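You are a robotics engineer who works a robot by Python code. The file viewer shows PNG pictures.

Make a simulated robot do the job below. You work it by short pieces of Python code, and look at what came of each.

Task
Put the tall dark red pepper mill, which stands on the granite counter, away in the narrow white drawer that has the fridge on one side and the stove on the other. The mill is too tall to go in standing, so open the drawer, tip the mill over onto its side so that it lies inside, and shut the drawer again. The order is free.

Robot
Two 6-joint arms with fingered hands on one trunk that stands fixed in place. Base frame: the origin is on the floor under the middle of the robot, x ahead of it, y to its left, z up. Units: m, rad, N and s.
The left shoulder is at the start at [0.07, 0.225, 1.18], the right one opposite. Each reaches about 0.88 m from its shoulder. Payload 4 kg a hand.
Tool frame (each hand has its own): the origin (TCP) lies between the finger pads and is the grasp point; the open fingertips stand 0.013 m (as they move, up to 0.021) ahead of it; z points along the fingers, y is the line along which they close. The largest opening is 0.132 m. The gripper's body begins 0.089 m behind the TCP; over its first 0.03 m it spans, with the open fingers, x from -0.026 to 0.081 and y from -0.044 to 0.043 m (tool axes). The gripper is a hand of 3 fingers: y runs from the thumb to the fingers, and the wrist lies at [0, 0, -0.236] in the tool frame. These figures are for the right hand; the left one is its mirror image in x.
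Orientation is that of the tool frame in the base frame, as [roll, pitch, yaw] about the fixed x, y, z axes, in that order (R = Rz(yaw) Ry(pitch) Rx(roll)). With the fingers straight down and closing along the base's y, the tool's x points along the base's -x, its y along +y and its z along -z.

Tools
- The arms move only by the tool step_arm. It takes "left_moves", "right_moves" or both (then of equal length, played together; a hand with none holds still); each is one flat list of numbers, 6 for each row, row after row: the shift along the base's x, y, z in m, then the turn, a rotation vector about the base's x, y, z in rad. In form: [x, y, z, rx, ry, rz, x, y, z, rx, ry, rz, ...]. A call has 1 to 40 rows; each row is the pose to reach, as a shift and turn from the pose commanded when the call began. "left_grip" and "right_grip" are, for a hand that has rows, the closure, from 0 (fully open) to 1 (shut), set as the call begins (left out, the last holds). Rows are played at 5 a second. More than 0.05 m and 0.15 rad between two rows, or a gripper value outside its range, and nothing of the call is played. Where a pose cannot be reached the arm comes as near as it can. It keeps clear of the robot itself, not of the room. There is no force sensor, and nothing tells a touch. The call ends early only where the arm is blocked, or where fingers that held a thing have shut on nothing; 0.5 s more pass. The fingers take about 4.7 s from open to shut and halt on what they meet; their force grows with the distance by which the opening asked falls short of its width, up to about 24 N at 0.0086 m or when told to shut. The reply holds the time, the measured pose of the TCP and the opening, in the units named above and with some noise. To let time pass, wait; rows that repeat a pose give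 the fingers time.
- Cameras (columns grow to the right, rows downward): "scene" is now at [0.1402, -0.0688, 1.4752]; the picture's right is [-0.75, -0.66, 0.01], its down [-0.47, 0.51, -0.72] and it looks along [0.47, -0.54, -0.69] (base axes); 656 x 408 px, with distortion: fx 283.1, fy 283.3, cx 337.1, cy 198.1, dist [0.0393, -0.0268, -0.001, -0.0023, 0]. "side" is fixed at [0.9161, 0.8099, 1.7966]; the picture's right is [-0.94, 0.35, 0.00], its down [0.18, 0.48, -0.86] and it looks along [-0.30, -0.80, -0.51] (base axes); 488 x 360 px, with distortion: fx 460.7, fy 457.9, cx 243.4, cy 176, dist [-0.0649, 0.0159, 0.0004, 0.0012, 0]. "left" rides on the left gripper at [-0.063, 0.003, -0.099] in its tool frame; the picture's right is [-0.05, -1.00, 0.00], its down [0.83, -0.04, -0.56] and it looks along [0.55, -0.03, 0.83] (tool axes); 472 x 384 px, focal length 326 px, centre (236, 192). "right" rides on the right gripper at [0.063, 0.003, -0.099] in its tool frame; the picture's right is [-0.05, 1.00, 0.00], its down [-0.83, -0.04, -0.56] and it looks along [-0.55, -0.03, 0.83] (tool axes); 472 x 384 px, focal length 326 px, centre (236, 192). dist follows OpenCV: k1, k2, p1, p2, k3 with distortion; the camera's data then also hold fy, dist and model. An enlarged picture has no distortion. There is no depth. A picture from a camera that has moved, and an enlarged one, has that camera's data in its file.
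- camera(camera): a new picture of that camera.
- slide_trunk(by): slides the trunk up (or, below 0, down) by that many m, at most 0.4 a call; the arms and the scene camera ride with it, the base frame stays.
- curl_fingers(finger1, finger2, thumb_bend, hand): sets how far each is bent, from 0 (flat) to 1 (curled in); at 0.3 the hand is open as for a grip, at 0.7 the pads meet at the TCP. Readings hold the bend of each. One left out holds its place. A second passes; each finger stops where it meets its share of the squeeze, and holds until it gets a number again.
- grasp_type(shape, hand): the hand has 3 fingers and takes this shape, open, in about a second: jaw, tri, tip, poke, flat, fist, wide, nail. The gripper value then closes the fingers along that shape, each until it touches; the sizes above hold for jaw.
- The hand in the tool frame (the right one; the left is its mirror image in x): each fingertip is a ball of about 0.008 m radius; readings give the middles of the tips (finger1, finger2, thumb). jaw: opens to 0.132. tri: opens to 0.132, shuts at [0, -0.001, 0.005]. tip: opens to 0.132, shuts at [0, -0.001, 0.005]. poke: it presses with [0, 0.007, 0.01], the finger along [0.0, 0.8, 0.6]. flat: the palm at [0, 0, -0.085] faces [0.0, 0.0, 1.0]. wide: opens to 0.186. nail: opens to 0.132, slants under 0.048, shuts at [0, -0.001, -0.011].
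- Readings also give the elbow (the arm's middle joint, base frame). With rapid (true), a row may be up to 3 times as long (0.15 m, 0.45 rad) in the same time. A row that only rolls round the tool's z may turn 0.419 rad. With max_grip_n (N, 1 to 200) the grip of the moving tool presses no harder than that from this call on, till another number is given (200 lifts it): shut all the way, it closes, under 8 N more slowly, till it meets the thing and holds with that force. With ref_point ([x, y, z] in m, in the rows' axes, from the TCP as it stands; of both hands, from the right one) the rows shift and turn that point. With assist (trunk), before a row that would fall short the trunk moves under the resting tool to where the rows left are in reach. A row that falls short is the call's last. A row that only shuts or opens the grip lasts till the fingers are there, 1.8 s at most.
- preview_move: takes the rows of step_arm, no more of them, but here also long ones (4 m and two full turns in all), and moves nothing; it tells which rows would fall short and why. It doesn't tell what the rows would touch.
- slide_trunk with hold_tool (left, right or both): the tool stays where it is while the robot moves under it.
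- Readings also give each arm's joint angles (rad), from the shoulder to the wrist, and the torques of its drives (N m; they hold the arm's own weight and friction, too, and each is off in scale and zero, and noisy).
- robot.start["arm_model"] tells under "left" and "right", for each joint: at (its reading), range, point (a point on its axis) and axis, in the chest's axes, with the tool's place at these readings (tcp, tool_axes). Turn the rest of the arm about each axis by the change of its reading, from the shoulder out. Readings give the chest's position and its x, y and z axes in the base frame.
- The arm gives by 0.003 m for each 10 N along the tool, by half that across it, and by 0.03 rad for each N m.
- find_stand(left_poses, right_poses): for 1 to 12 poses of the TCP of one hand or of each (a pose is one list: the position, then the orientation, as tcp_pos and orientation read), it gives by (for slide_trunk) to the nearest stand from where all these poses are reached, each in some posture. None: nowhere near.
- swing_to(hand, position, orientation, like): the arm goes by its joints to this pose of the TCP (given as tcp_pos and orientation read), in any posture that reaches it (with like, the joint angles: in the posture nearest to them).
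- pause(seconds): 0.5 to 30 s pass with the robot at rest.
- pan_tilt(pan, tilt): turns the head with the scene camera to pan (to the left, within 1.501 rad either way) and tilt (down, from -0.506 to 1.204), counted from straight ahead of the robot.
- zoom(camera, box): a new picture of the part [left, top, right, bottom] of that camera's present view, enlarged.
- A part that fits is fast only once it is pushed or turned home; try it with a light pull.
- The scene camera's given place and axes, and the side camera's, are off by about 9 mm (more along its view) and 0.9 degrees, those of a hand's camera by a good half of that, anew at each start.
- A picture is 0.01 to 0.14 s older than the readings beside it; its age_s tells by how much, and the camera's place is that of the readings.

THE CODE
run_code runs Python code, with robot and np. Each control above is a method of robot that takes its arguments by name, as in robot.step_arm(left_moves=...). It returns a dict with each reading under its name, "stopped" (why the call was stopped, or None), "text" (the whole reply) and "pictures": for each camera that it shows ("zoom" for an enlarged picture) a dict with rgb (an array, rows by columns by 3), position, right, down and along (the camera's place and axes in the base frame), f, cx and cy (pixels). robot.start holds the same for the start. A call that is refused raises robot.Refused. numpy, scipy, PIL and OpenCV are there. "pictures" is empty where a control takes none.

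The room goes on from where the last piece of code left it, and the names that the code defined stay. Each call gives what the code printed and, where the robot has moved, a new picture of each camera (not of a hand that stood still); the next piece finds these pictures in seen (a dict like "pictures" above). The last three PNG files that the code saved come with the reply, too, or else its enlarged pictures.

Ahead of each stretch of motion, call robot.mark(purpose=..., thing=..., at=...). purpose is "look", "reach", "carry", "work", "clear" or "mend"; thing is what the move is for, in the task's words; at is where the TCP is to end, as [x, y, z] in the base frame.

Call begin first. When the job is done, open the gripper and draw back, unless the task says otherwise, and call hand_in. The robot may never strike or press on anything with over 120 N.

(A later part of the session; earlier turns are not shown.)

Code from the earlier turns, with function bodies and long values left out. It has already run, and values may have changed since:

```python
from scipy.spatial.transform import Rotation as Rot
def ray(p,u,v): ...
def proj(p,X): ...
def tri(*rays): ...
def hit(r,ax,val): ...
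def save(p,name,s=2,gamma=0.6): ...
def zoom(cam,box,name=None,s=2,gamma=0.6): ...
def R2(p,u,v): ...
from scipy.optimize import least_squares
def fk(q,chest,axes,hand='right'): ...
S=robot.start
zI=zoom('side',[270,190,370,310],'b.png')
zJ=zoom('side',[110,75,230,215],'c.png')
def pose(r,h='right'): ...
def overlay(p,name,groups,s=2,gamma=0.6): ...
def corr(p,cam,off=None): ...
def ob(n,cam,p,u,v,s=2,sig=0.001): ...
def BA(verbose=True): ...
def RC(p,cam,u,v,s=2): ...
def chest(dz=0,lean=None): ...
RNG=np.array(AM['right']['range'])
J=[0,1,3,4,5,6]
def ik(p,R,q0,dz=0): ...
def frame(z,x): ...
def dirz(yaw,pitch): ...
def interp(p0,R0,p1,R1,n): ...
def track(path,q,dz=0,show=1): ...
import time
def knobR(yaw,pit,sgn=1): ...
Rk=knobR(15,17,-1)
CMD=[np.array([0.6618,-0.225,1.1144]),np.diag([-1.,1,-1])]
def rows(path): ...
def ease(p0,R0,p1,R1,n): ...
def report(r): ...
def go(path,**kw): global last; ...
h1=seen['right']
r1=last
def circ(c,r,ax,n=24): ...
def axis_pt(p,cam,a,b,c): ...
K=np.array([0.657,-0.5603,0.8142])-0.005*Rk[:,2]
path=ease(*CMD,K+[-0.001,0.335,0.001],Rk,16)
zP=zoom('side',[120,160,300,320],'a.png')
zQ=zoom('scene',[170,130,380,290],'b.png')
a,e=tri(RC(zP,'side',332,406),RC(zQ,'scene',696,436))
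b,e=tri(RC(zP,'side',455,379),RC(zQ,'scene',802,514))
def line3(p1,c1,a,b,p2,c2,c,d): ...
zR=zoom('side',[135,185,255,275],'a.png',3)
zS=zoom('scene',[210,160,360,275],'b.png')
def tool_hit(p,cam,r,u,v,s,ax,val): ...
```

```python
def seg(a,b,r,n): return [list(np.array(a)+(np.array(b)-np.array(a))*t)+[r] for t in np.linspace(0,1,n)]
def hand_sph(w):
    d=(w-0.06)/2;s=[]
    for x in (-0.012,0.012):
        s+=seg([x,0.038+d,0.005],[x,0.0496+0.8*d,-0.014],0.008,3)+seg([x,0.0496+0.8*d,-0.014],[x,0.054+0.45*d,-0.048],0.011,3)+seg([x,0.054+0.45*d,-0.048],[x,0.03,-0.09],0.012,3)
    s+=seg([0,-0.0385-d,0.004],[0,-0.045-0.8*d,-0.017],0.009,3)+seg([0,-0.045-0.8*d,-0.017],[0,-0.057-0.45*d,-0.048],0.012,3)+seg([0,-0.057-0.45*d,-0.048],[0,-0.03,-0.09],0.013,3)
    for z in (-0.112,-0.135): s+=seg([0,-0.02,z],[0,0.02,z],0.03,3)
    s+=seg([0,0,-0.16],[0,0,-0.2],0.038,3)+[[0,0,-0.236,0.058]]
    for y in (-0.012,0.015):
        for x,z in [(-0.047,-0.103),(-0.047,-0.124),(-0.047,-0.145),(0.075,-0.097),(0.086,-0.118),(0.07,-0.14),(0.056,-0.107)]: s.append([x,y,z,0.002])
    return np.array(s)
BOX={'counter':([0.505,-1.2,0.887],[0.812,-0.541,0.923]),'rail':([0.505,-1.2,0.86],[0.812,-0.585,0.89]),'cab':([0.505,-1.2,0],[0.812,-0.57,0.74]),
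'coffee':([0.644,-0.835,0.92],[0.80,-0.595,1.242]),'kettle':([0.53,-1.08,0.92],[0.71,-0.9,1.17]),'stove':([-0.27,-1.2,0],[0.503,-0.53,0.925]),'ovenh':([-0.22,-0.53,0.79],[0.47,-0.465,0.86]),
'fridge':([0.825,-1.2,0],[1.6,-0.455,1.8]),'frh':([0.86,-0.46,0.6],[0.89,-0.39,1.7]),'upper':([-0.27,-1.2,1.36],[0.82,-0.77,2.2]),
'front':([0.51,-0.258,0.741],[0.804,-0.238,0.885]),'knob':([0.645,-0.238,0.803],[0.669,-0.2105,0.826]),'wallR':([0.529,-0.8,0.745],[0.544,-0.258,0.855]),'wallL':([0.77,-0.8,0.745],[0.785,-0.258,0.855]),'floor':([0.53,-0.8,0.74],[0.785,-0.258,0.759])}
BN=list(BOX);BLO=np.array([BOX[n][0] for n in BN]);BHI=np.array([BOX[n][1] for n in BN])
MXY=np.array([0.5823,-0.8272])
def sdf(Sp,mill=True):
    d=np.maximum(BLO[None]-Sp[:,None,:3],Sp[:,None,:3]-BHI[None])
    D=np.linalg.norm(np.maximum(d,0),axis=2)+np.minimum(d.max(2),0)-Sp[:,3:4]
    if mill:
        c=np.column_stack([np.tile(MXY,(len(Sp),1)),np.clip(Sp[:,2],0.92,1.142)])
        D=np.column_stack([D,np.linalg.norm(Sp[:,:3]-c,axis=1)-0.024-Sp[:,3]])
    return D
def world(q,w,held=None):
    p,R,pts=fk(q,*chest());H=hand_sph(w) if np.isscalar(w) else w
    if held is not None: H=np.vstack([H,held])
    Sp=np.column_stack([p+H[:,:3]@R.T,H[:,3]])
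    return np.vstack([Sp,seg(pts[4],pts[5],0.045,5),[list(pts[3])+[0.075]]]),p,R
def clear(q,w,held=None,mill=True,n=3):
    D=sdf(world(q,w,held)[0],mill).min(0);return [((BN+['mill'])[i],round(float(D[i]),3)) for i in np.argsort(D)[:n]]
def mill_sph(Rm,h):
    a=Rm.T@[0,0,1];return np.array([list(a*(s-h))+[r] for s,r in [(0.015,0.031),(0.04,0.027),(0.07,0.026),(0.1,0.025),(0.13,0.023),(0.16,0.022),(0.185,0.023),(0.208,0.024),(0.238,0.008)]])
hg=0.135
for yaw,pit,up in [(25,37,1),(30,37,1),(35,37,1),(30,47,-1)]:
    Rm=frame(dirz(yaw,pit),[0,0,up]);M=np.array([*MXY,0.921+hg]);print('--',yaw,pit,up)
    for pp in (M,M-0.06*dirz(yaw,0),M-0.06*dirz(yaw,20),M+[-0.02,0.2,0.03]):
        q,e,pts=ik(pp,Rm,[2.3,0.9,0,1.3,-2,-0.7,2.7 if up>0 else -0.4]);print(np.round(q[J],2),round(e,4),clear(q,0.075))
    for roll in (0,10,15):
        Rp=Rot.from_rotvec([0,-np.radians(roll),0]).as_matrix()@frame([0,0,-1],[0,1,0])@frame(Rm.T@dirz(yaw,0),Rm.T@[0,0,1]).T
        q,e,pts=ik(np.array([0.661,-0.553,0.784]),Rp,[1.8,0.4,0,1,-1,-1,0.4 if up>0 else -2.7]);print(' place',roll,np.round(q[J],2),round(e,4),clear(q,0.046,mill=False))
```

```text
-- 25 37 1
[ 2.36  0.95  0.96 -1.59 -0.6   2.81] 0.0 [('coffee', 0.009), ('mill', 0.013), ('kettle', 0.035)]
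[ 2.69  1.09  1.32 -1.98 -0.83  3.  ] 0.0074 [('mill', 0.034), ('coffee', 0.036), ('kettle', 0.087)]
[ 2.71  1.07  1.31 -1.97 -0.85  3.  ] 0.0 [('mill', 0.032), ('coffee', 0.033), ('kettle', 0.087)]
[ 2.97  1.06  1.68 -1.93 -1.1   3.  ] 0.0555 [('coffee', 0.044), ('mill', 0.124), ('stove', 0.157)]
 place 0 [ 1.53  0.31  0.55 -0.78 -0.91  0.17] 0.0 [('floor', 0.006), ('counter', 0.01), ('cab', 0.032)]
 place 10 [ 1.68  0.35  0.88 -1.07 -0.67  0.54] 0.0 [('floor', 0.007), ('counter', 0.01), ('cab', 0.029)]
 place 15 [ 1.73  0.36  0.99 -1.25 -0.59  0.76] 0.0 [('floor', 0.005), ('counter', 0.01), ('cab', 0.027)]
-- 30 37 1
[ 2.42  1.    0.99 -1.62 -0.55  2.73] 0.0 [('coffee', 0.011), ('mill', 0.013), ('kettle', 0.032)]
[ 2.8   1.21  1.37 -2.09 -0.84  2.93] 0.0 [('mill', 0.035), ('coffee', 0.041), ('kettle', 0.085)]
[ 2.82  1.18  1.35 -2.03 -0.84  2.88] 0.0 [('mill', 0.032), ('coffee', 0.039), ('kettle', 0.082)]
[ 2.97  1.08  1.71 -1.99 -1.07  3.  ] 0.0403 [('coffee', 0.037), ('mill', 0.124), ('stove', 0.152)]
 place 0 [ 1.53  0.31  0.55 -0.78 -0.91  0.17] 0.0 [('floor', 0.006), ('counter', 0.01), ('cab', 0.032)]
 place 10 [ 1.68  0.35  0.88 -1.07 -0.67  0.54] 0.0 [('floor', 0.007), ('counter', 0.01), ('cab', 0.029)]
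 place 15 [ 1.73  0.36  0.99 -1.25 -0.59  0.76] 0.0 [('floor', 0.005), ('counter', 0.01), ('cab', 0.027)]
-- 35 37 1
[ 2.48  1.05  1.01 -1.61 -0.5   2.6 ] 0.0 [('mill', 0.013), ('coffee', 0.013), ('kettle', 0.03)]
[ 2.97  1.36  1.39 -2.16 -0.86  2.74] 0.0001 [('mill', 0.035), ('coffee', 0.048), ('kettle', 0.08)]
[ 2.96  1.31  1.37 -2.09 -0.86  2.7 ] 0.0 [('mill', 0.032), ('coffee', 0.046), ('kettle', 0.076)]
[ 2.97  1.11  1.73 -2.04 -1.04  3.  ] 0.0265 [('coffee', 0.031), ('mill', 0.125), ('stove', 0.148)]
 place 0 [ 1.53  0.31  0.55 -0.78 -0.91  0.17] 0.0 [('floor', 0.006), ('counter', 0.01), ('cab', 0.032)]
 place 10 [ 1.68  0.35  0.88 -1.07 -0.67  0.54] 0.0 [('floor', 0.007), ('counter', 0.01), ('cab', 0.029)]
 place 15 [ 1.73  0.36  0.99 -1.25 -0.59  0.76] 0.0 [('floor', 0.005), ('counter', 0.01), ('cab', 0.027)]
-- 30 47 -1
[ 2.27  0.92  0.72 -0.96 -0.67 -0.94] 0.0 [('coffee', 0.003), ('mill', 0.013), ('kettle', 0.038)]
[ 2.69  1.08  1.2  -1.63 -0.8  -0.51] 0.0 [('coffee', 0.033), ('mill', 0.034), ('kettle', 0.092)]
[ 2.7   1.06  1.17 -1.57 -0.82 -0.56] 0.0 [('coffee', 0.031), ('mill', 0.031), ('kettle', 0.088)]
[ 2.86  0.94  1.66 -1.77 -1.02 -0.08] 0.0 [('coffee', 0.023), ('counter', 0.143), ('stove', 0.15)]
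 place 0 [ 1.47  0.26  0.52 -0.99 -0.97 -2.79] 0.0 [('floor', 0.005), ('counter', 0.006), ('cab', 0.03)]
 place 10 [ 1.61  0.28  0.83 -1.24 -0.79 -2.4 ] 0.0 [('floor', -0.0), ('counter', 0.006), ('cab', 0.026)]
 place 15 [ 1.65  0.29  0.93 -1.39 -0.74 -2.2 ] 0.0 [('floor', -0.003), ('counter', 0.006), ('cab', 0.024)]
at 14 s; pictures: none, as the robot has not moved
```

```python
from scipy.interpolate import CubicSpline
from scipy.sparse import lil_matrix
def Q7(x): q=np.zeros(7);q[J]=x;return q
def plan(qa,qb,w,held=None,mill=True,N=24,marg=0.035,init=None,ramp=0.012,jm=0.07):
    H=hand_sph(w);a,b=np.array(qa)[J],np.array(qb)[J]
    Da=sdf(world(qa,H,held)[0],mill).min(0);Db=sdf(world(qb,H,held)[0],mill).min(0)
    t=np.linspace(0,1,N+2)[1:-1];t=3*t**2-2*t**3
    x0=(a+(b-a)*t[:,None]) if init is None else init
    lo=np.array([np.minimum(RNG[J,0]+jm,np.minimum(a+0.002*(i+1)**2,b+0.002*(N-i)**2)) for i in range(N)])
    hi=np.array([np.maximum(RNG[J,1]-jm,np.maximum(a-0.01*(i+1),b-0.01*(N-i))) for i in range(N)])
    W=np.array([1,1,0.8,0.5,0.6,0.35]);nb=len(Da)
    def f(x):
        x=x.reshape(N,6);A=np.vstack([a,a,x,b,b]);res=[(np.diff(A,2,axis=0)*W).ravel(),(0.15*np.diff(A[1:-1],axis=0)*W).ravel()]
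        for i in range(N):
            D=sdf(world(Q7(x[i]),H,held)[0],mill)
            m=np.minimum(marg,np.minimum(Da+ramp*(i+1)/3,Db+ramp*(N-i)/3))
            res.append(12*np.sqrt((np.maximum(m-D,0)**2).sum(0)+1e-12))
        return np.concatenate(res)
    sp=lil_matrix(((N+2)*6+(N+1)*6+N*nb,N*6))
    for i in range(N):
        for j in range(6):
            for k in range(3): sp[(i+k)*6+j,i*6+j]=1
            for k in range(2): sp[(N+2)*6+(i+k)*6+j,i*6+j]=1
        o=(2*N+3)*6+i*nb;sp[o:o+nb,i*6:i*6+6]=1
    s=least_squares(f,np.clip(x0,lo+1e-4,hi-1e-4).ravel(),bounds=(lo.ravel(),hi.ravel()),jac_sparsity=sp,max_nfev=120)
    print('cost',s.cost,s.nfev)
    return np.vstack([a,s.x.reshape(N,6),b])
def to_rows(Qs,end,dp=0.036,dr=0.135,minn=0):
    cs=CubicSpline(np.linspace(0,1,len(Qs)),Qs,bc_type='natural');ts=np.linspace(0,1,400)
    F=[fk(Q7(cs(t)),*chest())[:2] for t in ts]
    st=[max(np.linalg.norm(F[i+1][0]-F[i][0])/dp,Rot.from_matrix(F[i+1][1]@F[i][1].T).magnitude()/dr,minn/399) for i in range(399)]
    c=np.concatenate([[0],np.cumsum(st)]);n=int(np.ceil(c[-1]));tt=np.interp(np.linspace(0,c[-1],n+1)[1:],c,ts)
    path=[fk(Q7(cs(t)),*chest())[:2] for t in tt];path=[(p,Rot.from_matrix(R).as_matrix()) for p,R in path];path[-1]=end
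    return path,[Q7(cs(t)) for t in tt]
Rm=frame(dirz(32,37),[0,0,1]);M=np.array([*MXY,0.921+hg])
preM=M-0.055*dirz(28,8)
qpre,e,_=ik(preM,Rm,[2.7,1.1,0,1.3,-2,-0.7,2.7]);print(qpre,e,clear(qpre,0.075))
A=CMD[0]+[0,0.006,0]
qa,e,_=ik(A,Rk,last['right_joint angles']);print(qa,e,clear(qa,0.075))
t=time.time();Qs=plan(qa,qpre,0.075);print(time.time()-t)
path1,qq=to_rows(Qs,(preM,Rm),minn=24)
for (p,R),q in zip(path1,qq): print(p.round(3),R[:,2].round(2),q[J].round(2),clear(q,0.075,n=2))
```

```text
[ 2.8105  1.203   0.      1.3469 -2.0555 -0.8017  2.8601] 6.05585698453783e-08 [('mill', 0.028), ('coffee', 0.038), ('kettle', 0.079)]
[ 1.4127 -0.3954  0.      0.6501 -1.3225 -1.4894 -1.5729] 7.238420407514394e-08 [('front', 0.006), ('knob', 0.02), ('floor', 0.039)]
cost 0.03679363047108523 120
7.195932626724243
[ 0.654 -0.211  0.82 ] [ 0.18 -0.91 -0.38] [ 1.44 -0.39  0.62 -1.2  -1.48 -1.57] [('front', 0.009), ('knob', 0.021)]
[ 0.653 -0.202  0.825] [ 0.12 -0.88 -0.46] [ 1.48 -0.39  0.59 -1.08 -1.47 -1.55] [('front', 0.012), ('knob', 0.023)]
[ 0.657 -0.194  0.837] [ 0.07 -0.84 -0.53] [ 1.52 -0.39  0.57 -0.97 -1.47 -1.53] [('front', 0.015), ('knob', 0.027)]
[ 0.673 -0.199  0.862] [ 0.07 -0.82 -0.58] [ 1.57 -0.37  0.55 -0.91 -1.46 -1.49] [('front', 0.008), ('knob', 0.017)]
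[ 0.69  -0.216  0.888] [ 0.07 -0.81 -0.58] [ 1.62 -0.33  0.54 -0.91 -1.45 -1.45] [('knob', 0.021), ('front', 0.026)]
[ 0.703 -0.24   0.911] [ 0.07 -0.81 -0.58] [ 1.65 -0.29  0.54 -0.92 -1.45 -1.42] [('front', 0.006), ('knob', 0.043)]
[ 0.711 -0.269  0.93 ] [ 0.07 -0.83 -0.56] [ 1.68 -0.25  0.54 -0.94 -1.44 -1.38] [('front', -0.005), ('knob', 0.06)]
[ 0.716 -0.3    0.946] [ 0.05 -0.84 -0.54] [ 1.7  -0.2   0.55 -0.97 -1.43 -1.34] [('front', 0.01), ('wallL', 0.064)]
[ 0.718 -0.334  0.958] [ 0.04 -0.85 -0.52] [ 1.72 -0.15  0.57 -1.01 -1.42 -1.3 ] [('front', 0.033), ('wallL', 0.069)]
[ 0.717 -0.368  0.964] [ 0.02 -0.86 -0.5 ] [ 1.74 -0.1   0.6  -1.05 -1.4  -1.24] [('front', 0.054), ('wallL', 0.072)]
[ 0.713 -0.404  0.966] [ 0.01 -0.88 -0.48] [ 1.75 -0.05  0.63 -1.09 -1.38 -1.16] [('wallL', 0.072), ('front', 0.081)]
[ 0.707 -0.439  0.963] [-0.   -0.89 -0.46] [ 1.75  0.01  0.67 -1.15 -1.34 -1.06] [('wallL', 0.07), ('fridge', 0.101)]
[ 0.7   -0.471  0.952] [ 0.01 -0.89 -0.45] [ 1.76  0.06  0.73 -1.21 -1.28 -0.91] [('wallL', 0.064), ('counter', 0.073)]
[ 0.696 -0.486  0.937] [ 0.03 -0.89 -0.46] [ 1.77  0.09  0.8  -1.24 -1.21 -0.73] [('counter', 0.05), ('wallL', 0.054)]
[ 0.693 -0.485  0.925] [ 0.05 -0.86 -0.5 ] [ 1.8   0.1   0.86 -1.24 -1.16 -0.58] [('counter', 0.038), ('wallL', 0.048)]
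[ 0.687 -0.48   0.918] [ 0.05 -0.84 -0.54] [ 1.83  0.1   0.92 -1.21 -1.12 -0.45] [('counter', 0.035), ('wallL', 0.047)]
[ 0.678 -0.475  0.916] [ 0.03 -0.81 -0.59] [ 1.86  0.11  0.97 -1.16 -1.11 -0.34] [('counter', 0.037), ('wallL', 0.052)]
[ 0.668 -0.472  0.917] [ 0.   -0.78 -0.62] [ 1.9   0.12  1.01 -1.11 -1.1  -0.24] [('counter', 0.04), ('wallL', 0.061)]
[ 0.657 -0.472  0.922] [-0.03 -0.76 -0.65] [ 1.94  0.14  1.05 -1.07 -1.1  -0.15] [('counter', 0.043), ('wallL', 0.073)]
[ 0.646 -0.475  0.93 ] [-0.06 -0.73 -0.68] [ 1.98  0.15  1.08 -1.03 -1.11 -0.05] [('counter', 0.045), ('wallL', 0.086)]
[ 0.635 -0.48   0.938] [-0.09 -0.71 -0.7 ] [ 2.02  0.18  1.11 -1.01 -1.13  0.04] [('counter', 0.047), ('stove', 0.092)]
[ 0.624 -0.487  0.948] [-0.12 -0.69 -0.71] [ 2.06  0.21  1.14 -0.99 -1.14  0.14] [('counter', 0.042), ('stove', 0.081)]
[ 0.612 -0.496  0.957] [-0.15 -0.67 -0.73] [ 2.09  0.24  1.16 -0.99 -1.16  0.24] [('counter', 0.036), ('stove', 0.071)]
[ 0.599 -0.507  0.965] [-0.17 -0.65 -0.74] [ 2.13  0.28  1.19 -0.99 -1.18  0.34] [('counter', 0.034), ('stove', 0.062)]
[ 0.585 -0.52   0.971] [-0.2  -0.63 -0.75] [ 2.16  0.32  1.21 -1.   -1.2   0.45] [('counter', 0.029), ('coffee', 0.048)]
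[ 0.571 -0.534  0.977] [-0.23 -0.62 -0.75] [ 2.19  0.36  1.23 -1.01 -1.22  0.56] [('counter', 0.033), ('coffee', 0.037)]
[ 0.557 -0.549  0.982] [-0.25 -0.6  -0.76] [ 2.22  0.41  1.25 -1.04 -1.23  0.67] [('coffee', 0.033), ('counter', 0.042)]
[ 0.545 -0.565  0.986] [-0.26 -0.59 -0.76] [ 2.25  0.46  1.26 -1.07 -1.24  0.79] [('coffee', 0.034), ('stove', 0.044)]
[ 0.534 -0.583  0.991] [-0.26 -0.59 -0.77] [ 2.28  0.52  1.28 -1.11 -1.25  0.9 ] [('coffee', 0.036), ('stove', 0.045)]
[ 0.525 -0.6    0.995] [-0.26 -0.58 -0.77] [ 2.31  0.57  1.28 -1.16 -1.25  1.02] [('stove', 0.045), ('coffee', 0.047)]
[ 0.517 -0.618  0.999] [-0.25 -0.58 -0.77] [ 2.34  0.62  1.29 -1.21 -1.25  1.13] [('stove', 0.045), ('counter', 0.049)]
[ 0.51  -0.636  1.002] [-0.24 -0.59 -0.77] [ 2.37  0.67  1.3  -1.26 -1.25  1.25] [('stove', 0.045), ('coffee', 0.046)]
[ 0.504 -0.654  1.005] [-0.22 -0.59 -0.78] [ 2.4   0.72  1.3  -1.32 -1.24  1.37] [('coffee', 0.032), ('stove', 0.045)]
[ 0.501 -0.671  1.008] [-0.19 -0.6  -0.78] [ 2.43  0.77  1.3  -1.37 -1.22  1.48] [('coffee', 0.034), ('stove', 0.045)]
[ 0.499 -0.687  1.011] [-0.16 -0.61 -0.77] [ 2.46  0.81  1.3  -1.43 -1.2   1.6 ] [('coffee', 0.039), ('stove', 0.046)]
[ 0.498 -0.703  1.014] [-0.12 -0.63 -0.77] [ 2.49  0.86  1.3  -1.49 -1.18  1.71] [('coffee', 0.044), ('stove', 0.048)]
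[ 0.5   -0.718  1.018] [-0.08 -0.64 -0.76] [ 2.52  0.9   1.3  -1.56 -1.15  1.82] [('coffee', 0.047), ('stove', 0.052)]
[ 0.502 -0.732  1.023] [-0.03 -0.66 -0.75] [ 2.55  0.94  1.3  -1.62 -1.12  1.94] [('coffee', 0.05), ('stove', 0.057)]
[ 0.505 -0.744  1.027] [ 0.02 -0.67 -0.74] [ 2.58  0.97  1.3  -1.68 -1.09  2.05] [('coffee', 0.054), ('mill', 0.061)]
[ 0.51  -0.755  1.032] [ 0.07 -0.68 -0.73] [ 2.61  1.01  1.3  -1.74 -1.05  2.17] [('mill', 0.058), ('coffee', 0.059)]
[ 0.515 -0.765  1.037] [ 0.12 -0.69 -0.71] [ 2.64  1.04  1.3  -1.8  -1.02  2.28] [('mill', 0.054), ('coffee', 0.065)]
[ 0.521 -0.773  1.042] [ 0.18 -0.7  -0.69] [ 2.67  1.08  1.31 -1.85 -0.98  2.4 ] [('mill', 0.051), ('coffee', 0.071)]
[ 0.528 -0.778  1.047] [ 0.24 -0.7  -0.67] [ 2.71  1.11  1.31 -1.91 -0.93  2.51] [('mill', 0.043), ('coffee', 0.07)]
[ 0.536 -0.781  1.051] [ 0.3  -0.7  -0.65] [ 2.74  1.14  1.32 -1.96 -0.89  2.63] [('mill', 0.037), ('coffee', 0.061)]
[ 0.545 -0.782  1.056] [ 0.35 -0.69 -0.63] [ 2.77  1.17  1.33 -2.01 -0.85  2.74] [('mill', 0.035), ('coffee', 0.051)]
[ 0.552 -0.781  1.06 ] [ 0.4  -0.68 -0.61] [ 2.8   1.19  1.34 -2.04 -0.82  2.82] [('mill', 0.032), ('coffee', 0.043)]
[ 0.557 -0.779  1.064] [ 0.42 -0.68 -0.6 ] [ 2.81  1.2   1.35 -2.06 -0.8   2.86] [('mill', 0.028), ('coffee', 0.038)]
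at 14 s; pictures: none, as the robot has not moved
```

```python
from scipy.interpolate import PchipInterpolator
def jpath(W,ts,n=60): return PchipInterpolator(ts,np.array(W))(np.linspace(ts[0],ts[-1],n))
W=[qa[J],[1.50,-0.392,0.58,-1.0,-1.47,-1.5],[1.74,-0.385,0.64,-0.78,-1.5,-1.15],[2.03,-0.24,0.88,-0.8,-1.43,-0.2],[2.36,0.15,1.28,-1.08,-1.25,1.25],[2.67,0.72,1.5,-1.6,-1.08,2.45],qpre[J]]
Qs=jpath(W,[0,0.08,0.18,0.34,0.56,0.8,1])
path1,qq=to_rows(Qs,(preM,Rm),dr=0.14,minn=24)
print(len(path1))
for (p,R),q in zip(path1,qq): print(p.round(3),R[:,2].round(2),q[J].round(2),clear(q,0.075,n=2))
```

```text
40
[ 0.651 -0.209  0.815] [ 0.17 -0.91 -0.38] [ 1.43 -0.39  0.61 -1.2  -1.48 -1.56] [('front', 0.01), ('knob', 0.015)]
[ 0.65  -0.201  0.82 ] [ 0.12 -0.88 -0.46] [ 1.47 -0.39  0.59 -1.08 -1.47 -1.53] [('front', 0.012), ('knob', 0.017)]
[ 0.652 -0.194  0.832] [ 0.07 -0.85 -0.53] [ 1.51 -0.39  0.58 -0.97 -1.47 -1.48] [('front', 0.014), ('knob', 0.028)]
[ 0.656 -0.189  0.853] [ 0.04 -0.82 -0.57] [ 1.58 -0.39  0.59 -0.89 -1.48 -1.41] [('front', 0.014), ('knob', 0.034)]
[ 0.66  -0.187  0.877] [ 0.02 -0.8  -0.6 ] [ 1.64 -0.39  0.61 -0.83 -1.49 -1.32] [('front', 0.024), ('knob', 0.04)]
[ 0.666 -0.186  0.903] [ 0.01 -0.79 -0.61] [ 1.7  -0.39  0.63 -0.79 -1.5  -1.22] [('front', 0.046), ('knob', 0.054)]
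[ 0.673 -0.189  0.929] [ 0.02 -0.79 -0.61] [ 1.76 -0.38  0.65 -0.78 -1.5  -1.12] [('front', 0.064), ('knob', 0.071)]
[ 0.679 -0.197  0.95 ] [ 0.03 -0.79 -0.61] [ 1.8  -0.37  0.67 -0.78 -1.5  -1.  ] [('front', 0.061), ('knob', 0.084)]
[ 0.682 -0.207  0.967] [ 0.03 -0.8  -0.6 ] [ 1.84 -0.36  0.7  -0.78 -1.49 -0.88] [('front', 0.061), ('knob', 0.096)]
[ 0.685 -0.22   0.981] [ 0.03 -0.8  -0.6 ] [ 1.88 -0.34  0.73 -0.78 -1.48 -0.76] [('front', 0.062), ('knob', 0.108)]
[ 0.686 -0.233  0.993] [ 0.02 -0.8  -0.6 ] [ 1.91 -0.32  0.76 -0.79 -1.47 -0.64] [('front', 0.066), ('wallL', 0.119)]
[ 0.685 -0.247  1.004] [ 0.02 -0.8  -0.6 ] [ 1.95 -0.3   0.8  -0.79 -1.46 -0.52] [('front', 0.074), ('wallL', 0.125)]
[ 0.685 -0.261  1.014] [ 0.01 -0.8  -0.6 ] [ 1.98 -0.28  0.83 -0.79 -1.45 -0.39] [('front', 0.084), ('wallL', 0.132)]
[ 0.683 -0.275  1.024] [ 0.  -0.8 -0.6] [ 2.01 -0.25  0.86 -0.8  -1.44 -0.27] [('front', 0.097), ('wallL', 0.14)]
[ 0.681 -0.289  1.034] [-0.01 -0.79 -0.61] [ 2.05 -0.23  0.9  -0.8  -1.42 -0.14] [('front', 0.111), ('wallL', 0.151)]
[ 0.678 -0.304  1.044] [-0.01 -0.79 -0.61] [ 2.08 -0.2   0.93 -0.81 -1.41 -0.02] [('front', 0.127), ('frh', 0.153)]
[ 0.675 -0.321  1.052] [-0.02 -0.79 -0.61] [ 2.11 -0.17  0.97 -0.83 -1.4   0.11] [('frh', 0.142), ('front', 0.145)]
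[ 0.671 -0.338  1.06 ] [-0.03 -0.79 -0.61] [ 2.14 -0.14  1.   -0.85 -1.38  0.24] [('frh', 0.134), ('fridge', 0.145)]
[ 0.666 -0.356  1.067] [-0.03 -0.79 -0.61] [ 2.17 -0.11  1.04 -0.87 -1.37  0.38] [('frh', 0.132), ('fridge', 0.134)]
[ 0.66  -0.375  1.073] [-0.04 -0.79 -0.61] [ 2.2  -0.08  1.08 -0.9  -1.35  0.51] [('fridge', 0.124), ('frh', 0.134)]
[ 0.655 -0.393  1.079] [-0.04 -0.79 -0.61] [ 2.23 -0.04  1.12 -0.93 -1.33  0.65] [('fridge', 0.12), ('frh', 0.136)]
[ 0.648 -0.412  1.084] [-0.04 -0.79 -0.61] [ 2.25  0.    1.16 -0.96 -1.31  0.78] [('fridge', 0.118), ('frh', 0.14)]
[ 0.642 -0.431  1.089] [-0.04 -0.79 -0.61] [ 2.28  0.04  1.2  -0.99 -1.29  0.92] [('fridge', 0.12), ('coffee', 0.131)]
[ 0.635 -0.449  1.093] [-0.04 -0.78 -0.62] [ 2.31  0.08  1.23 -1.03 -1.28  1.06] [('coffee', 0.11), ('fridge', 0.126)]
[ 0.628 -0.467  1.098] [-0.03 -0.78 -0.63] [ 2.35  0.13  1.27 -1.06 -1.26  1.19] [('coffee', 0.09), ('fridge', 0.135)]
[ 0.622 -0.484  1.102] [-0.03 -0.77 -0.63] [ 2.38  0.18  1.3  -1.1  -1.24  1.32] [('coffee', 0.071), ('fridge', 0.144)]
[ 0.615 -0.502  1.106] [-0.02 -0.77 -0.64] [ 2.41  0.22  1.32 -1.14 -1.23  1.45] [('coffee', 0.055), ('fridge', 0.137)]
[ 0.608 -0.519  1.11 ] [-0.01 -0.76 -0.65] [ 2.44  0.28  1.35 -1.19 -1.21  1.58] [('coffee', 0.04), ('fridge', 0.133)]
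[ 0.6   -0.537  1.111] [ 0.   -0.76 -0.66] [ 2.47  0.33  1.38 -1.23 -1.2   1.72] [('coffee', 0.027), ('fridge', 0.137)]
[ 0.592 -0.554  1.112] [ 0.02 -0.75 -0.66] [ 2.51  0.39  1.41 -1.29 -1.18  1.85] [('coffee', 0.028), ('counter', 0.144)]
[ 0.585 -0.571  1.112] [ 0.04 -0.74 -0.67] [ 2.54  0.45  1.44 -1.34 -1.16  1.98] [('coffee', 0.04), ('counter', 0.143)]
[ 0.578 -0.588  1.11 ] [ 0.06 -0.73 -0.68] [ 2.58  0.51  1.46 -1.4  -1.15  2.12] [('coffee', 0.055), ('counter', 0.143)]
[ 0.573 -0.605  1.107] [ 0.09 -0.72 -0.69] [ 2.61  0.58  1.48 -1.47 -1.13  2.24] [('coffee', 0.039), ('counter', 0.142)]
[ 0.568 -0.622  1.103] [ 0.13 -0.71 -0.69] [ 2.64  0.66  1.5  -1.54 -1.1   2.36] [('coffee', 0.029), ('mill', 0.138)]
[ 0.566 -0.643  1.099] [ 0.17 -0.7  -0.69] [ 2.68  0.74  1.5  -1.62 -1.07  2.47] [('coffee', 0.025), ('mill', 0.119)]
[ 0.566 -0.665  1.094] [ 0.22 -0.69 -0.69] [ 2.71  0.83  1.49 -1.7  -1.03  2.57] [('coffee', 0.032), ('mill', 0.099)]
[ 0.566 -0.688  1.089] [ 0.28 -0.68 -0.68] [ 2.74  0.91  1.48 -1.78 -0.99  2.66] [('coffee', 0.033), ('mill', 0.079)]
[ 0.566 -0.714  1.083] [ 0.33 -0.67 -0.66] [ 2.76  1.01  1.45 -1.87 -0.93  2.75] [('coffee', 0.031), ('mill', 0.057)]
[ 0.564 -0.746  1.075] [ 0.38 -0.67 -0.63] [ 2.79  1.11  1.4  -1.96 -0.87  2.82] [('coffee', 0.032), ('mill', 0.036)]
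[ 0.557 -0.779  1.064] [ 0.42 -0.68 -0.6 ] [ 2.81  1.2   1.35 -2.06 -0.8   2.86] [('mill', 0.028), ('coffee', 0.038)]
at 14 s; pictures: none, as the robot has not moved
```

```python
robot.mark(purpose='clear',thing='knob of the narrow white drawer',at=A.tolist())
r=go(interp(*CMD,A,Rk,8),right_grip=0.43)
print(robot.preview_move(right_moves=rows(path1))['text'])
```

```text
stopped None
time_s 17.5
right_tcp_pos [0.653, -0.216, 0.8175]
right_orientation [-2.0, -0.78, -2.568]
right_width 0.0768
right_bend [0.47, 0.47, 0.47]
right_fingertips [[0.0116, 0.0461, 0.0046], [-0.0119, 0.0459, 0.0061], [-0.0008, -0.0465, 0.0037]]
right_joint angles [1.424, -0.396, 0.0, 0.674, -1.316, -1.482, -1.562]
right_joint torques [17.58, -1.11, -0.08, -4.06, -0.48, -0.62, 0.03]
chest position [0.0233, -0.0004, 1.1794]
chest axes [[0.9998, 0.0, -0.0192], [0.0, 1.0, 0.0], [0.0192, 0.0, 0.9998]]
err [-0.0018 -0.0013  0.0008] [ 0.0039 -0.0004 -0.    ]
right hand would fall short: row 4, 5, 6, 24, 25, 26, 27, 28, 29, 30, 31, 32, 33, 34, 35, 36, 37, 38, 39, 40 (row 4: the arm is stretched; short by 0.008 m and 0.052 rad; another posture of the arm reaches the last pose; with assist the robot looks for a place from which the rows are in reach)
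right fingertips at the last pose, as now bent (base frame): [[0.522, -0.813, 1.07], [0.515, -0.801, 1.051], [0.597, -0.757, 1.061]]
at 18 s; pictures: scene, right, side
```

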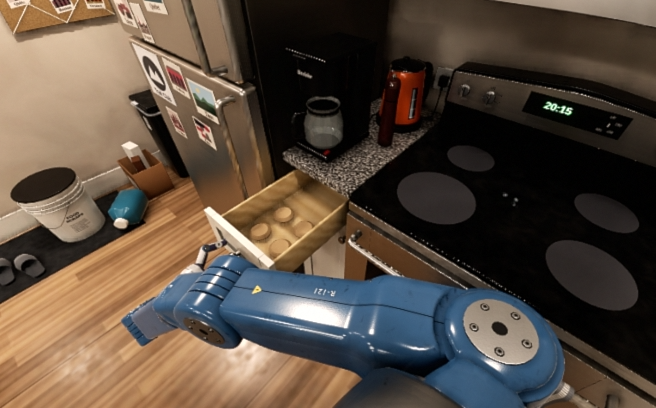

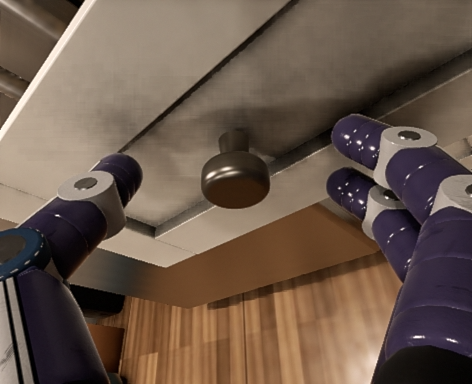

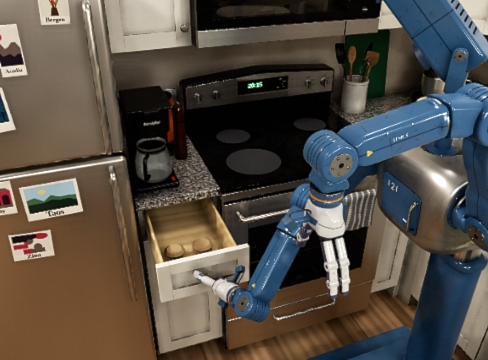

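```python
def pv(path): return robot.preview_move(right_moves=rows(path))['text'].split('\nright fingertips')[0]
print(np.linalg.norm(np.array(rows(path1)).reshape(-1,6)[:,3:],axis=1).round(2))
for e4,q2 in [(0.66,-0.392),(0.72,-0.385)]:
    W=[qa[J],[1.50+(e4-0.58)/2+0.01,q2,e4,-1.0,-1.45,-1.5],[1.78,q2+0.01,e4+0.06,-0.78,-1.48,-1.15],[2.03,-0.24,0.88,-0.8,-1.43,-0.2],[2.36,0.15,1.28,-1.08,-1.25,1.25],[2.67,0.72,1.5,-1.6,-1.08,2.45],qpre[J]]
    pth,qq=to_rows(jpath(W,[0,0.08,0.18,0.34,0.56,0.8,1]),(preM,Rm),dr=0.142,minn=24)
    print(len(pth),pv(pth[:40]));print([clear(q,0.077,n=1) for q in qq[:7]])
print(robot.preview_move(right_moves=rows(pth[:30])))
```

```text
[0.14 0.28 0.41 0.55 0.67 0.8  0.92 1.04 1.16 1.29 1.42 1.56 1.69 1.83
 1.96 2.1  2.23 2.36 2.5  2.63 2.77 2.91 3.04 3.1  2.97 2.83 2.69 2.55
 2.41 2.28 2.14 2.   1.86 1.73 1.59 1.46 1.32 1.19 1.07 0.98]
40 right hand would fall short: row 24, 25, 26, 27, 28, 29, 30, 31, 32, 33, 34, 35, 36, 37, 38, 39, 40 (row 24: joint 6 at its end (1 is at the shoulder); short by 0.006 m and 1.885 rad; another posture of the arm reaches the last pose; with assist the robot looks for a place from which the rows are in reach)
[[('front', 0.008)], [('front', 0.007)], [('front', 0.008)], [('front', 0.012)], [('front', 0.031)], [('knob', 0.052)], [('front', 0.054)]]
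40 right hand would fall short: row 24, 25, 26, 27, 28, 29, 30, 31, 32, 33, 34, 35, 36, 37, 38, 39, 40 (row 24: joint 6 at its end (1 is at the shoulder); short by 0.006 m and 1.885 rad; another posture of the arm reaches the last pose; with assist the robot looks for a place from which the rows are in reach)
[[('front', 0.003)], [('front', -0.001)], [('front', -0.004)], [('front', 0.007)], [('front', 0.025)], [('knob', 0.039)], [('front', 0.041)]]
{'stopped': None, 'text': 'right hand would fall short: row 24, 25, 26, 27, 28, 29, 30 (row 24: joint 6 at its end (1 is at the shoulder); short by 0.006 m and 1.885 rad; another posture of the arm reaches the last pose; with assist the robot looks for a place from which the rows are in reach)\nright fingertips at the last pose, as now bent (base frame): [[0.606, -0.588, 1.143], [0.582, -0.59, 1.143], [0.587, -0.526, 1.074]]', 'right hand would fall short': 'row 24, 25, 26, 27, 28, 29, 30 (row 24: joint 6 at its end (1 is at the shoulder); short by 0.006 m and 1.885 rad; another posture of the arm reaches the last pose; with assist the robot looks for a place from which the rows are in reach)', 'right fingertips at the last pose, as now bent (base frame)': [[0.606, -0.588, 1.143], [0.582, -0.59, 1.143], [0.587, -0.526, 1.074]], 'pictures': {}}
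at 18 s; pictures: scene, side
```

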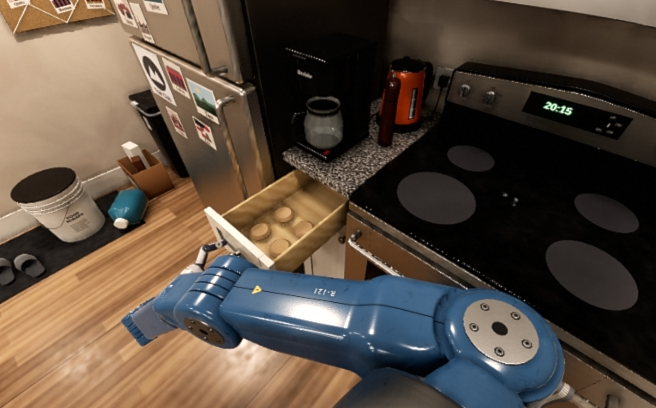

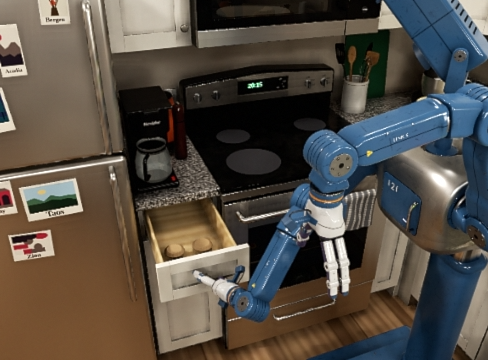

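```python
def rows(path):
    out=[];prev=np.zeros(3)
    for p,R in path:
        v=Rot.from_matrix(R@CMD[1].T).as_rotvec();n=np.linalg.norm(v)
        if n>1e-6:
            v2=v*(n-2*np.pi)/n
            if np.linalg.norm(v2-prev)<np.linalg.norm(v-prev): v=v2
        prev=v;out+=list(p-CMD[0])+list(v)
    return [float(x) for x in out]
W=[qa[J],[1.555,-0.392,0.65,-0.89,-1.45,-1.52],[1.79,-0.38,0.72,-0.72,-1.48,-1.17],[2.04,-0.24,0.9,-0.78,-1.43,-0.2],[2.36,0.15,1.28,-1.08,-1.25,1.25],[2.67,0.72,1.5,-1.6,-1.08,2.45],qpre[J]]
path1,qq=to_rows(jpath(W,[0,0.08,0.18,0.34,0.56,0.8,1]),(preM,Rm),dr=0.142,minn=24)
print(len(path1),pv(path1[:40]));print([clear(q,0.077,n=2) for q in qq[:8]])
print(np.linalg.norm(np.diff(np.array(rows(path1)).reshape(-1,6)[:,3:],axis=0),axis=1).round(2))
```

```text
40 every row is in reach
[[('front', 0.008), ('knob', 0.008)], [('knob', 0.003), ('front', 0.009)], [('knob', 0.013), ('front', 0.013)], [('front', 0.015), ('knob', 0.041)], [('front', 0.02), ('knob', 0.043)], [('front', 0.04), ('knob', 0.052)], [('front', 0.063), ('knob', 0.065)], [('front', 0.06), ('knob', 0.078)]]
[0.14 0.14 0.14 0.14 0.14 0.14 0.14 0.14 0.14 0.14 0.14 0.14 0.14 0.14
 0.14 0.14 0.14 0.14 0.14 0.14 0.14 0.14 0.14 0.14 0.14 0.15 0.15 0.15
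 0.15 0.15 0.15 0.15 0.16 0.17 0.19 0.22 0.25 0.27 0.22]
at 18 s; pictures: scene, side
```

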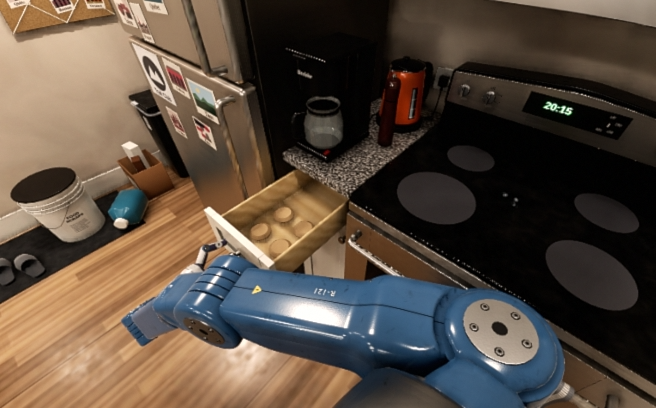

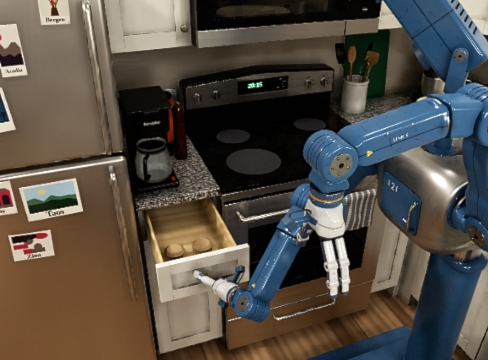

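```python
W[1]=[1.575,-0.392,0.65,-0.9,-1.46,-1.53]
path1,qq=to_rows(jpath(W,[0,0.08,0.18,0.34,0.56,0.8,1]),(preM,Rm),dr=0.14,dp=0.03,minn=24)
print(len(path1),[clear(q,0.077,n=2) for q in qq[:6]],min(clear(q,0.077,n=1)[0][1] for q in qq[6:]))
t=pv(path1[:20]);print(t)
assert t.startswith('every') and min(clear(q,0.077,n=1)[0][1] for q in qq)>0.005
robot.mark(purpose='reach',thing='dark red pepper mill',at=M.tolist())
r=go(path1[:20])
assert not r['stopped'] and np.linalg.norm(pose(r)[0]-CMD[0])<0.01
r=go(path1[20:])
```

```text
41 [[('front', 0.007), ('knob', 0.015)], [('front', 0.008), ('knob', 0.015)], [('front', 0.012), ('knob', 0.028)], [('front', 0.014), ('knob', 0.038)], [('front', 0.025), ('knob', 0.044)], [('front', 0.042), ('knob', 0.053)]] 0.025
every row is in reach
stopped None
time_s 22.1
right_tcp_pos [0.6615, -0.3656, 1.0706]
right_orientation [-3.14, 0.926, 1.515]
right_width 0.0768
right_bend [0.47, 0.47, 0.47]
right_fingertips [[0.0116, 0.0461, 0.0046], [-0.0119, 0.0459, 0.0061], [-0.0008, -0.0465, 0.0037]]
right_joint angles [2.182, -0.096, 0.0, 1.068, -0.885, -1.368, 0.447]
right_joint torques [18.18, -0.08, -0.38, -5.46, -0.69, -0.4, -0.01]
chest position [0.0235, 0.0001, 1.1794]
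chest axes [[0.9998, 0.0, -0.0193], [0.0, 1.0, -0.0005], [0.0193, 0.0005, 0.9998]]
err [-0.0004 -0.0017  0.0009] [-0.0097  0.0005 -0.0097]
stopped None
time_s 27.3
right_tcp_pos [0.5548, -0.7819, 1.0638]
right_orientation [3.133, -0.911, -1.009]
right_width 0.0768
right_bend [0.47, 0.47, 0.47]
right_fingertips [[0.0116, 0.0461, 0.0046], [-0.0119, 0.0459, 0.0061], [-0.0008, -0.0465, 0.0037]]
right_joint angles [2.805, 1.197, 0.0, 1.33, -2.019, -0.803, 2.829]
right_joint torques [8.71, -15.15, -0.31, -2.33, -0.39, 0.23, 0.04]
chest position [0.0231, -0.0008, 1.1794]
chest axes [[0.9998, 0.0, -0.019], [0.0, 1.0, 0.0003], [0.019, -0.0003, 0.9998]]
err [-0.0019 -0.0028  0.0001] [ 0.0091  0.0119 -0.0035]
at 27 s; pictures: scene, right, side
```

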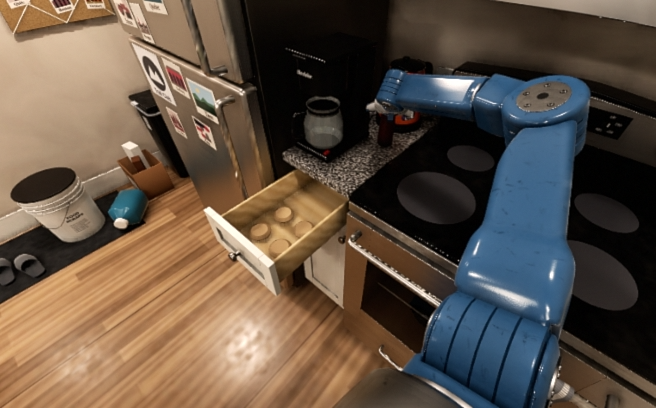

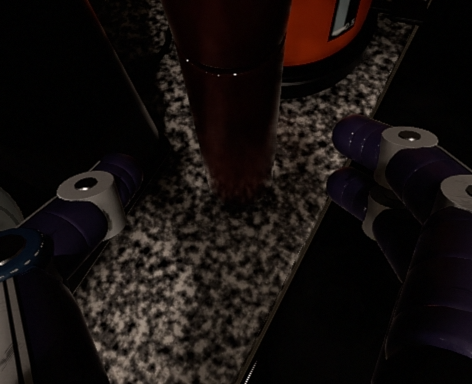

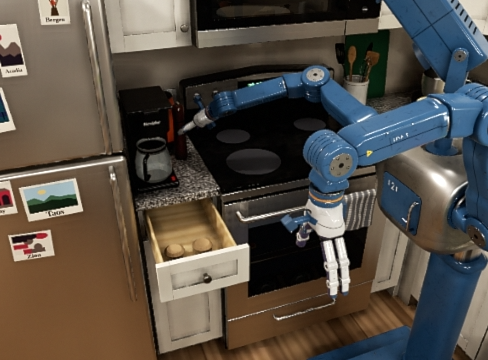

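```python
h2=seen['right'];r2=last
p2,R2_=pose(r2);tips=p2+np.array(r2['right_fingertips'])@R2_.T
G=[(tips,(0,255,0)),(circ([*MXY,1.086],0.0215,[0,0,1]),(255,255,0)),(circ([*MXY,0.925],0.027,[0,0,1]),(0,255,255)),(circ([*MXY,1.056],0.023,[0,0,1]),(255,0,255))]
overlay(corr(h2,'right'),'a.png',G,3,0.45)
z=zoom('side',[150,80,240,170]);overlay(corr(z,'side'),'b.png',G,2,0.5)
zS2=zoom('scene',[190,160,360,300],'c.png')
```

```text
at 27 s; pictures: a.png, b.png, c.png
```

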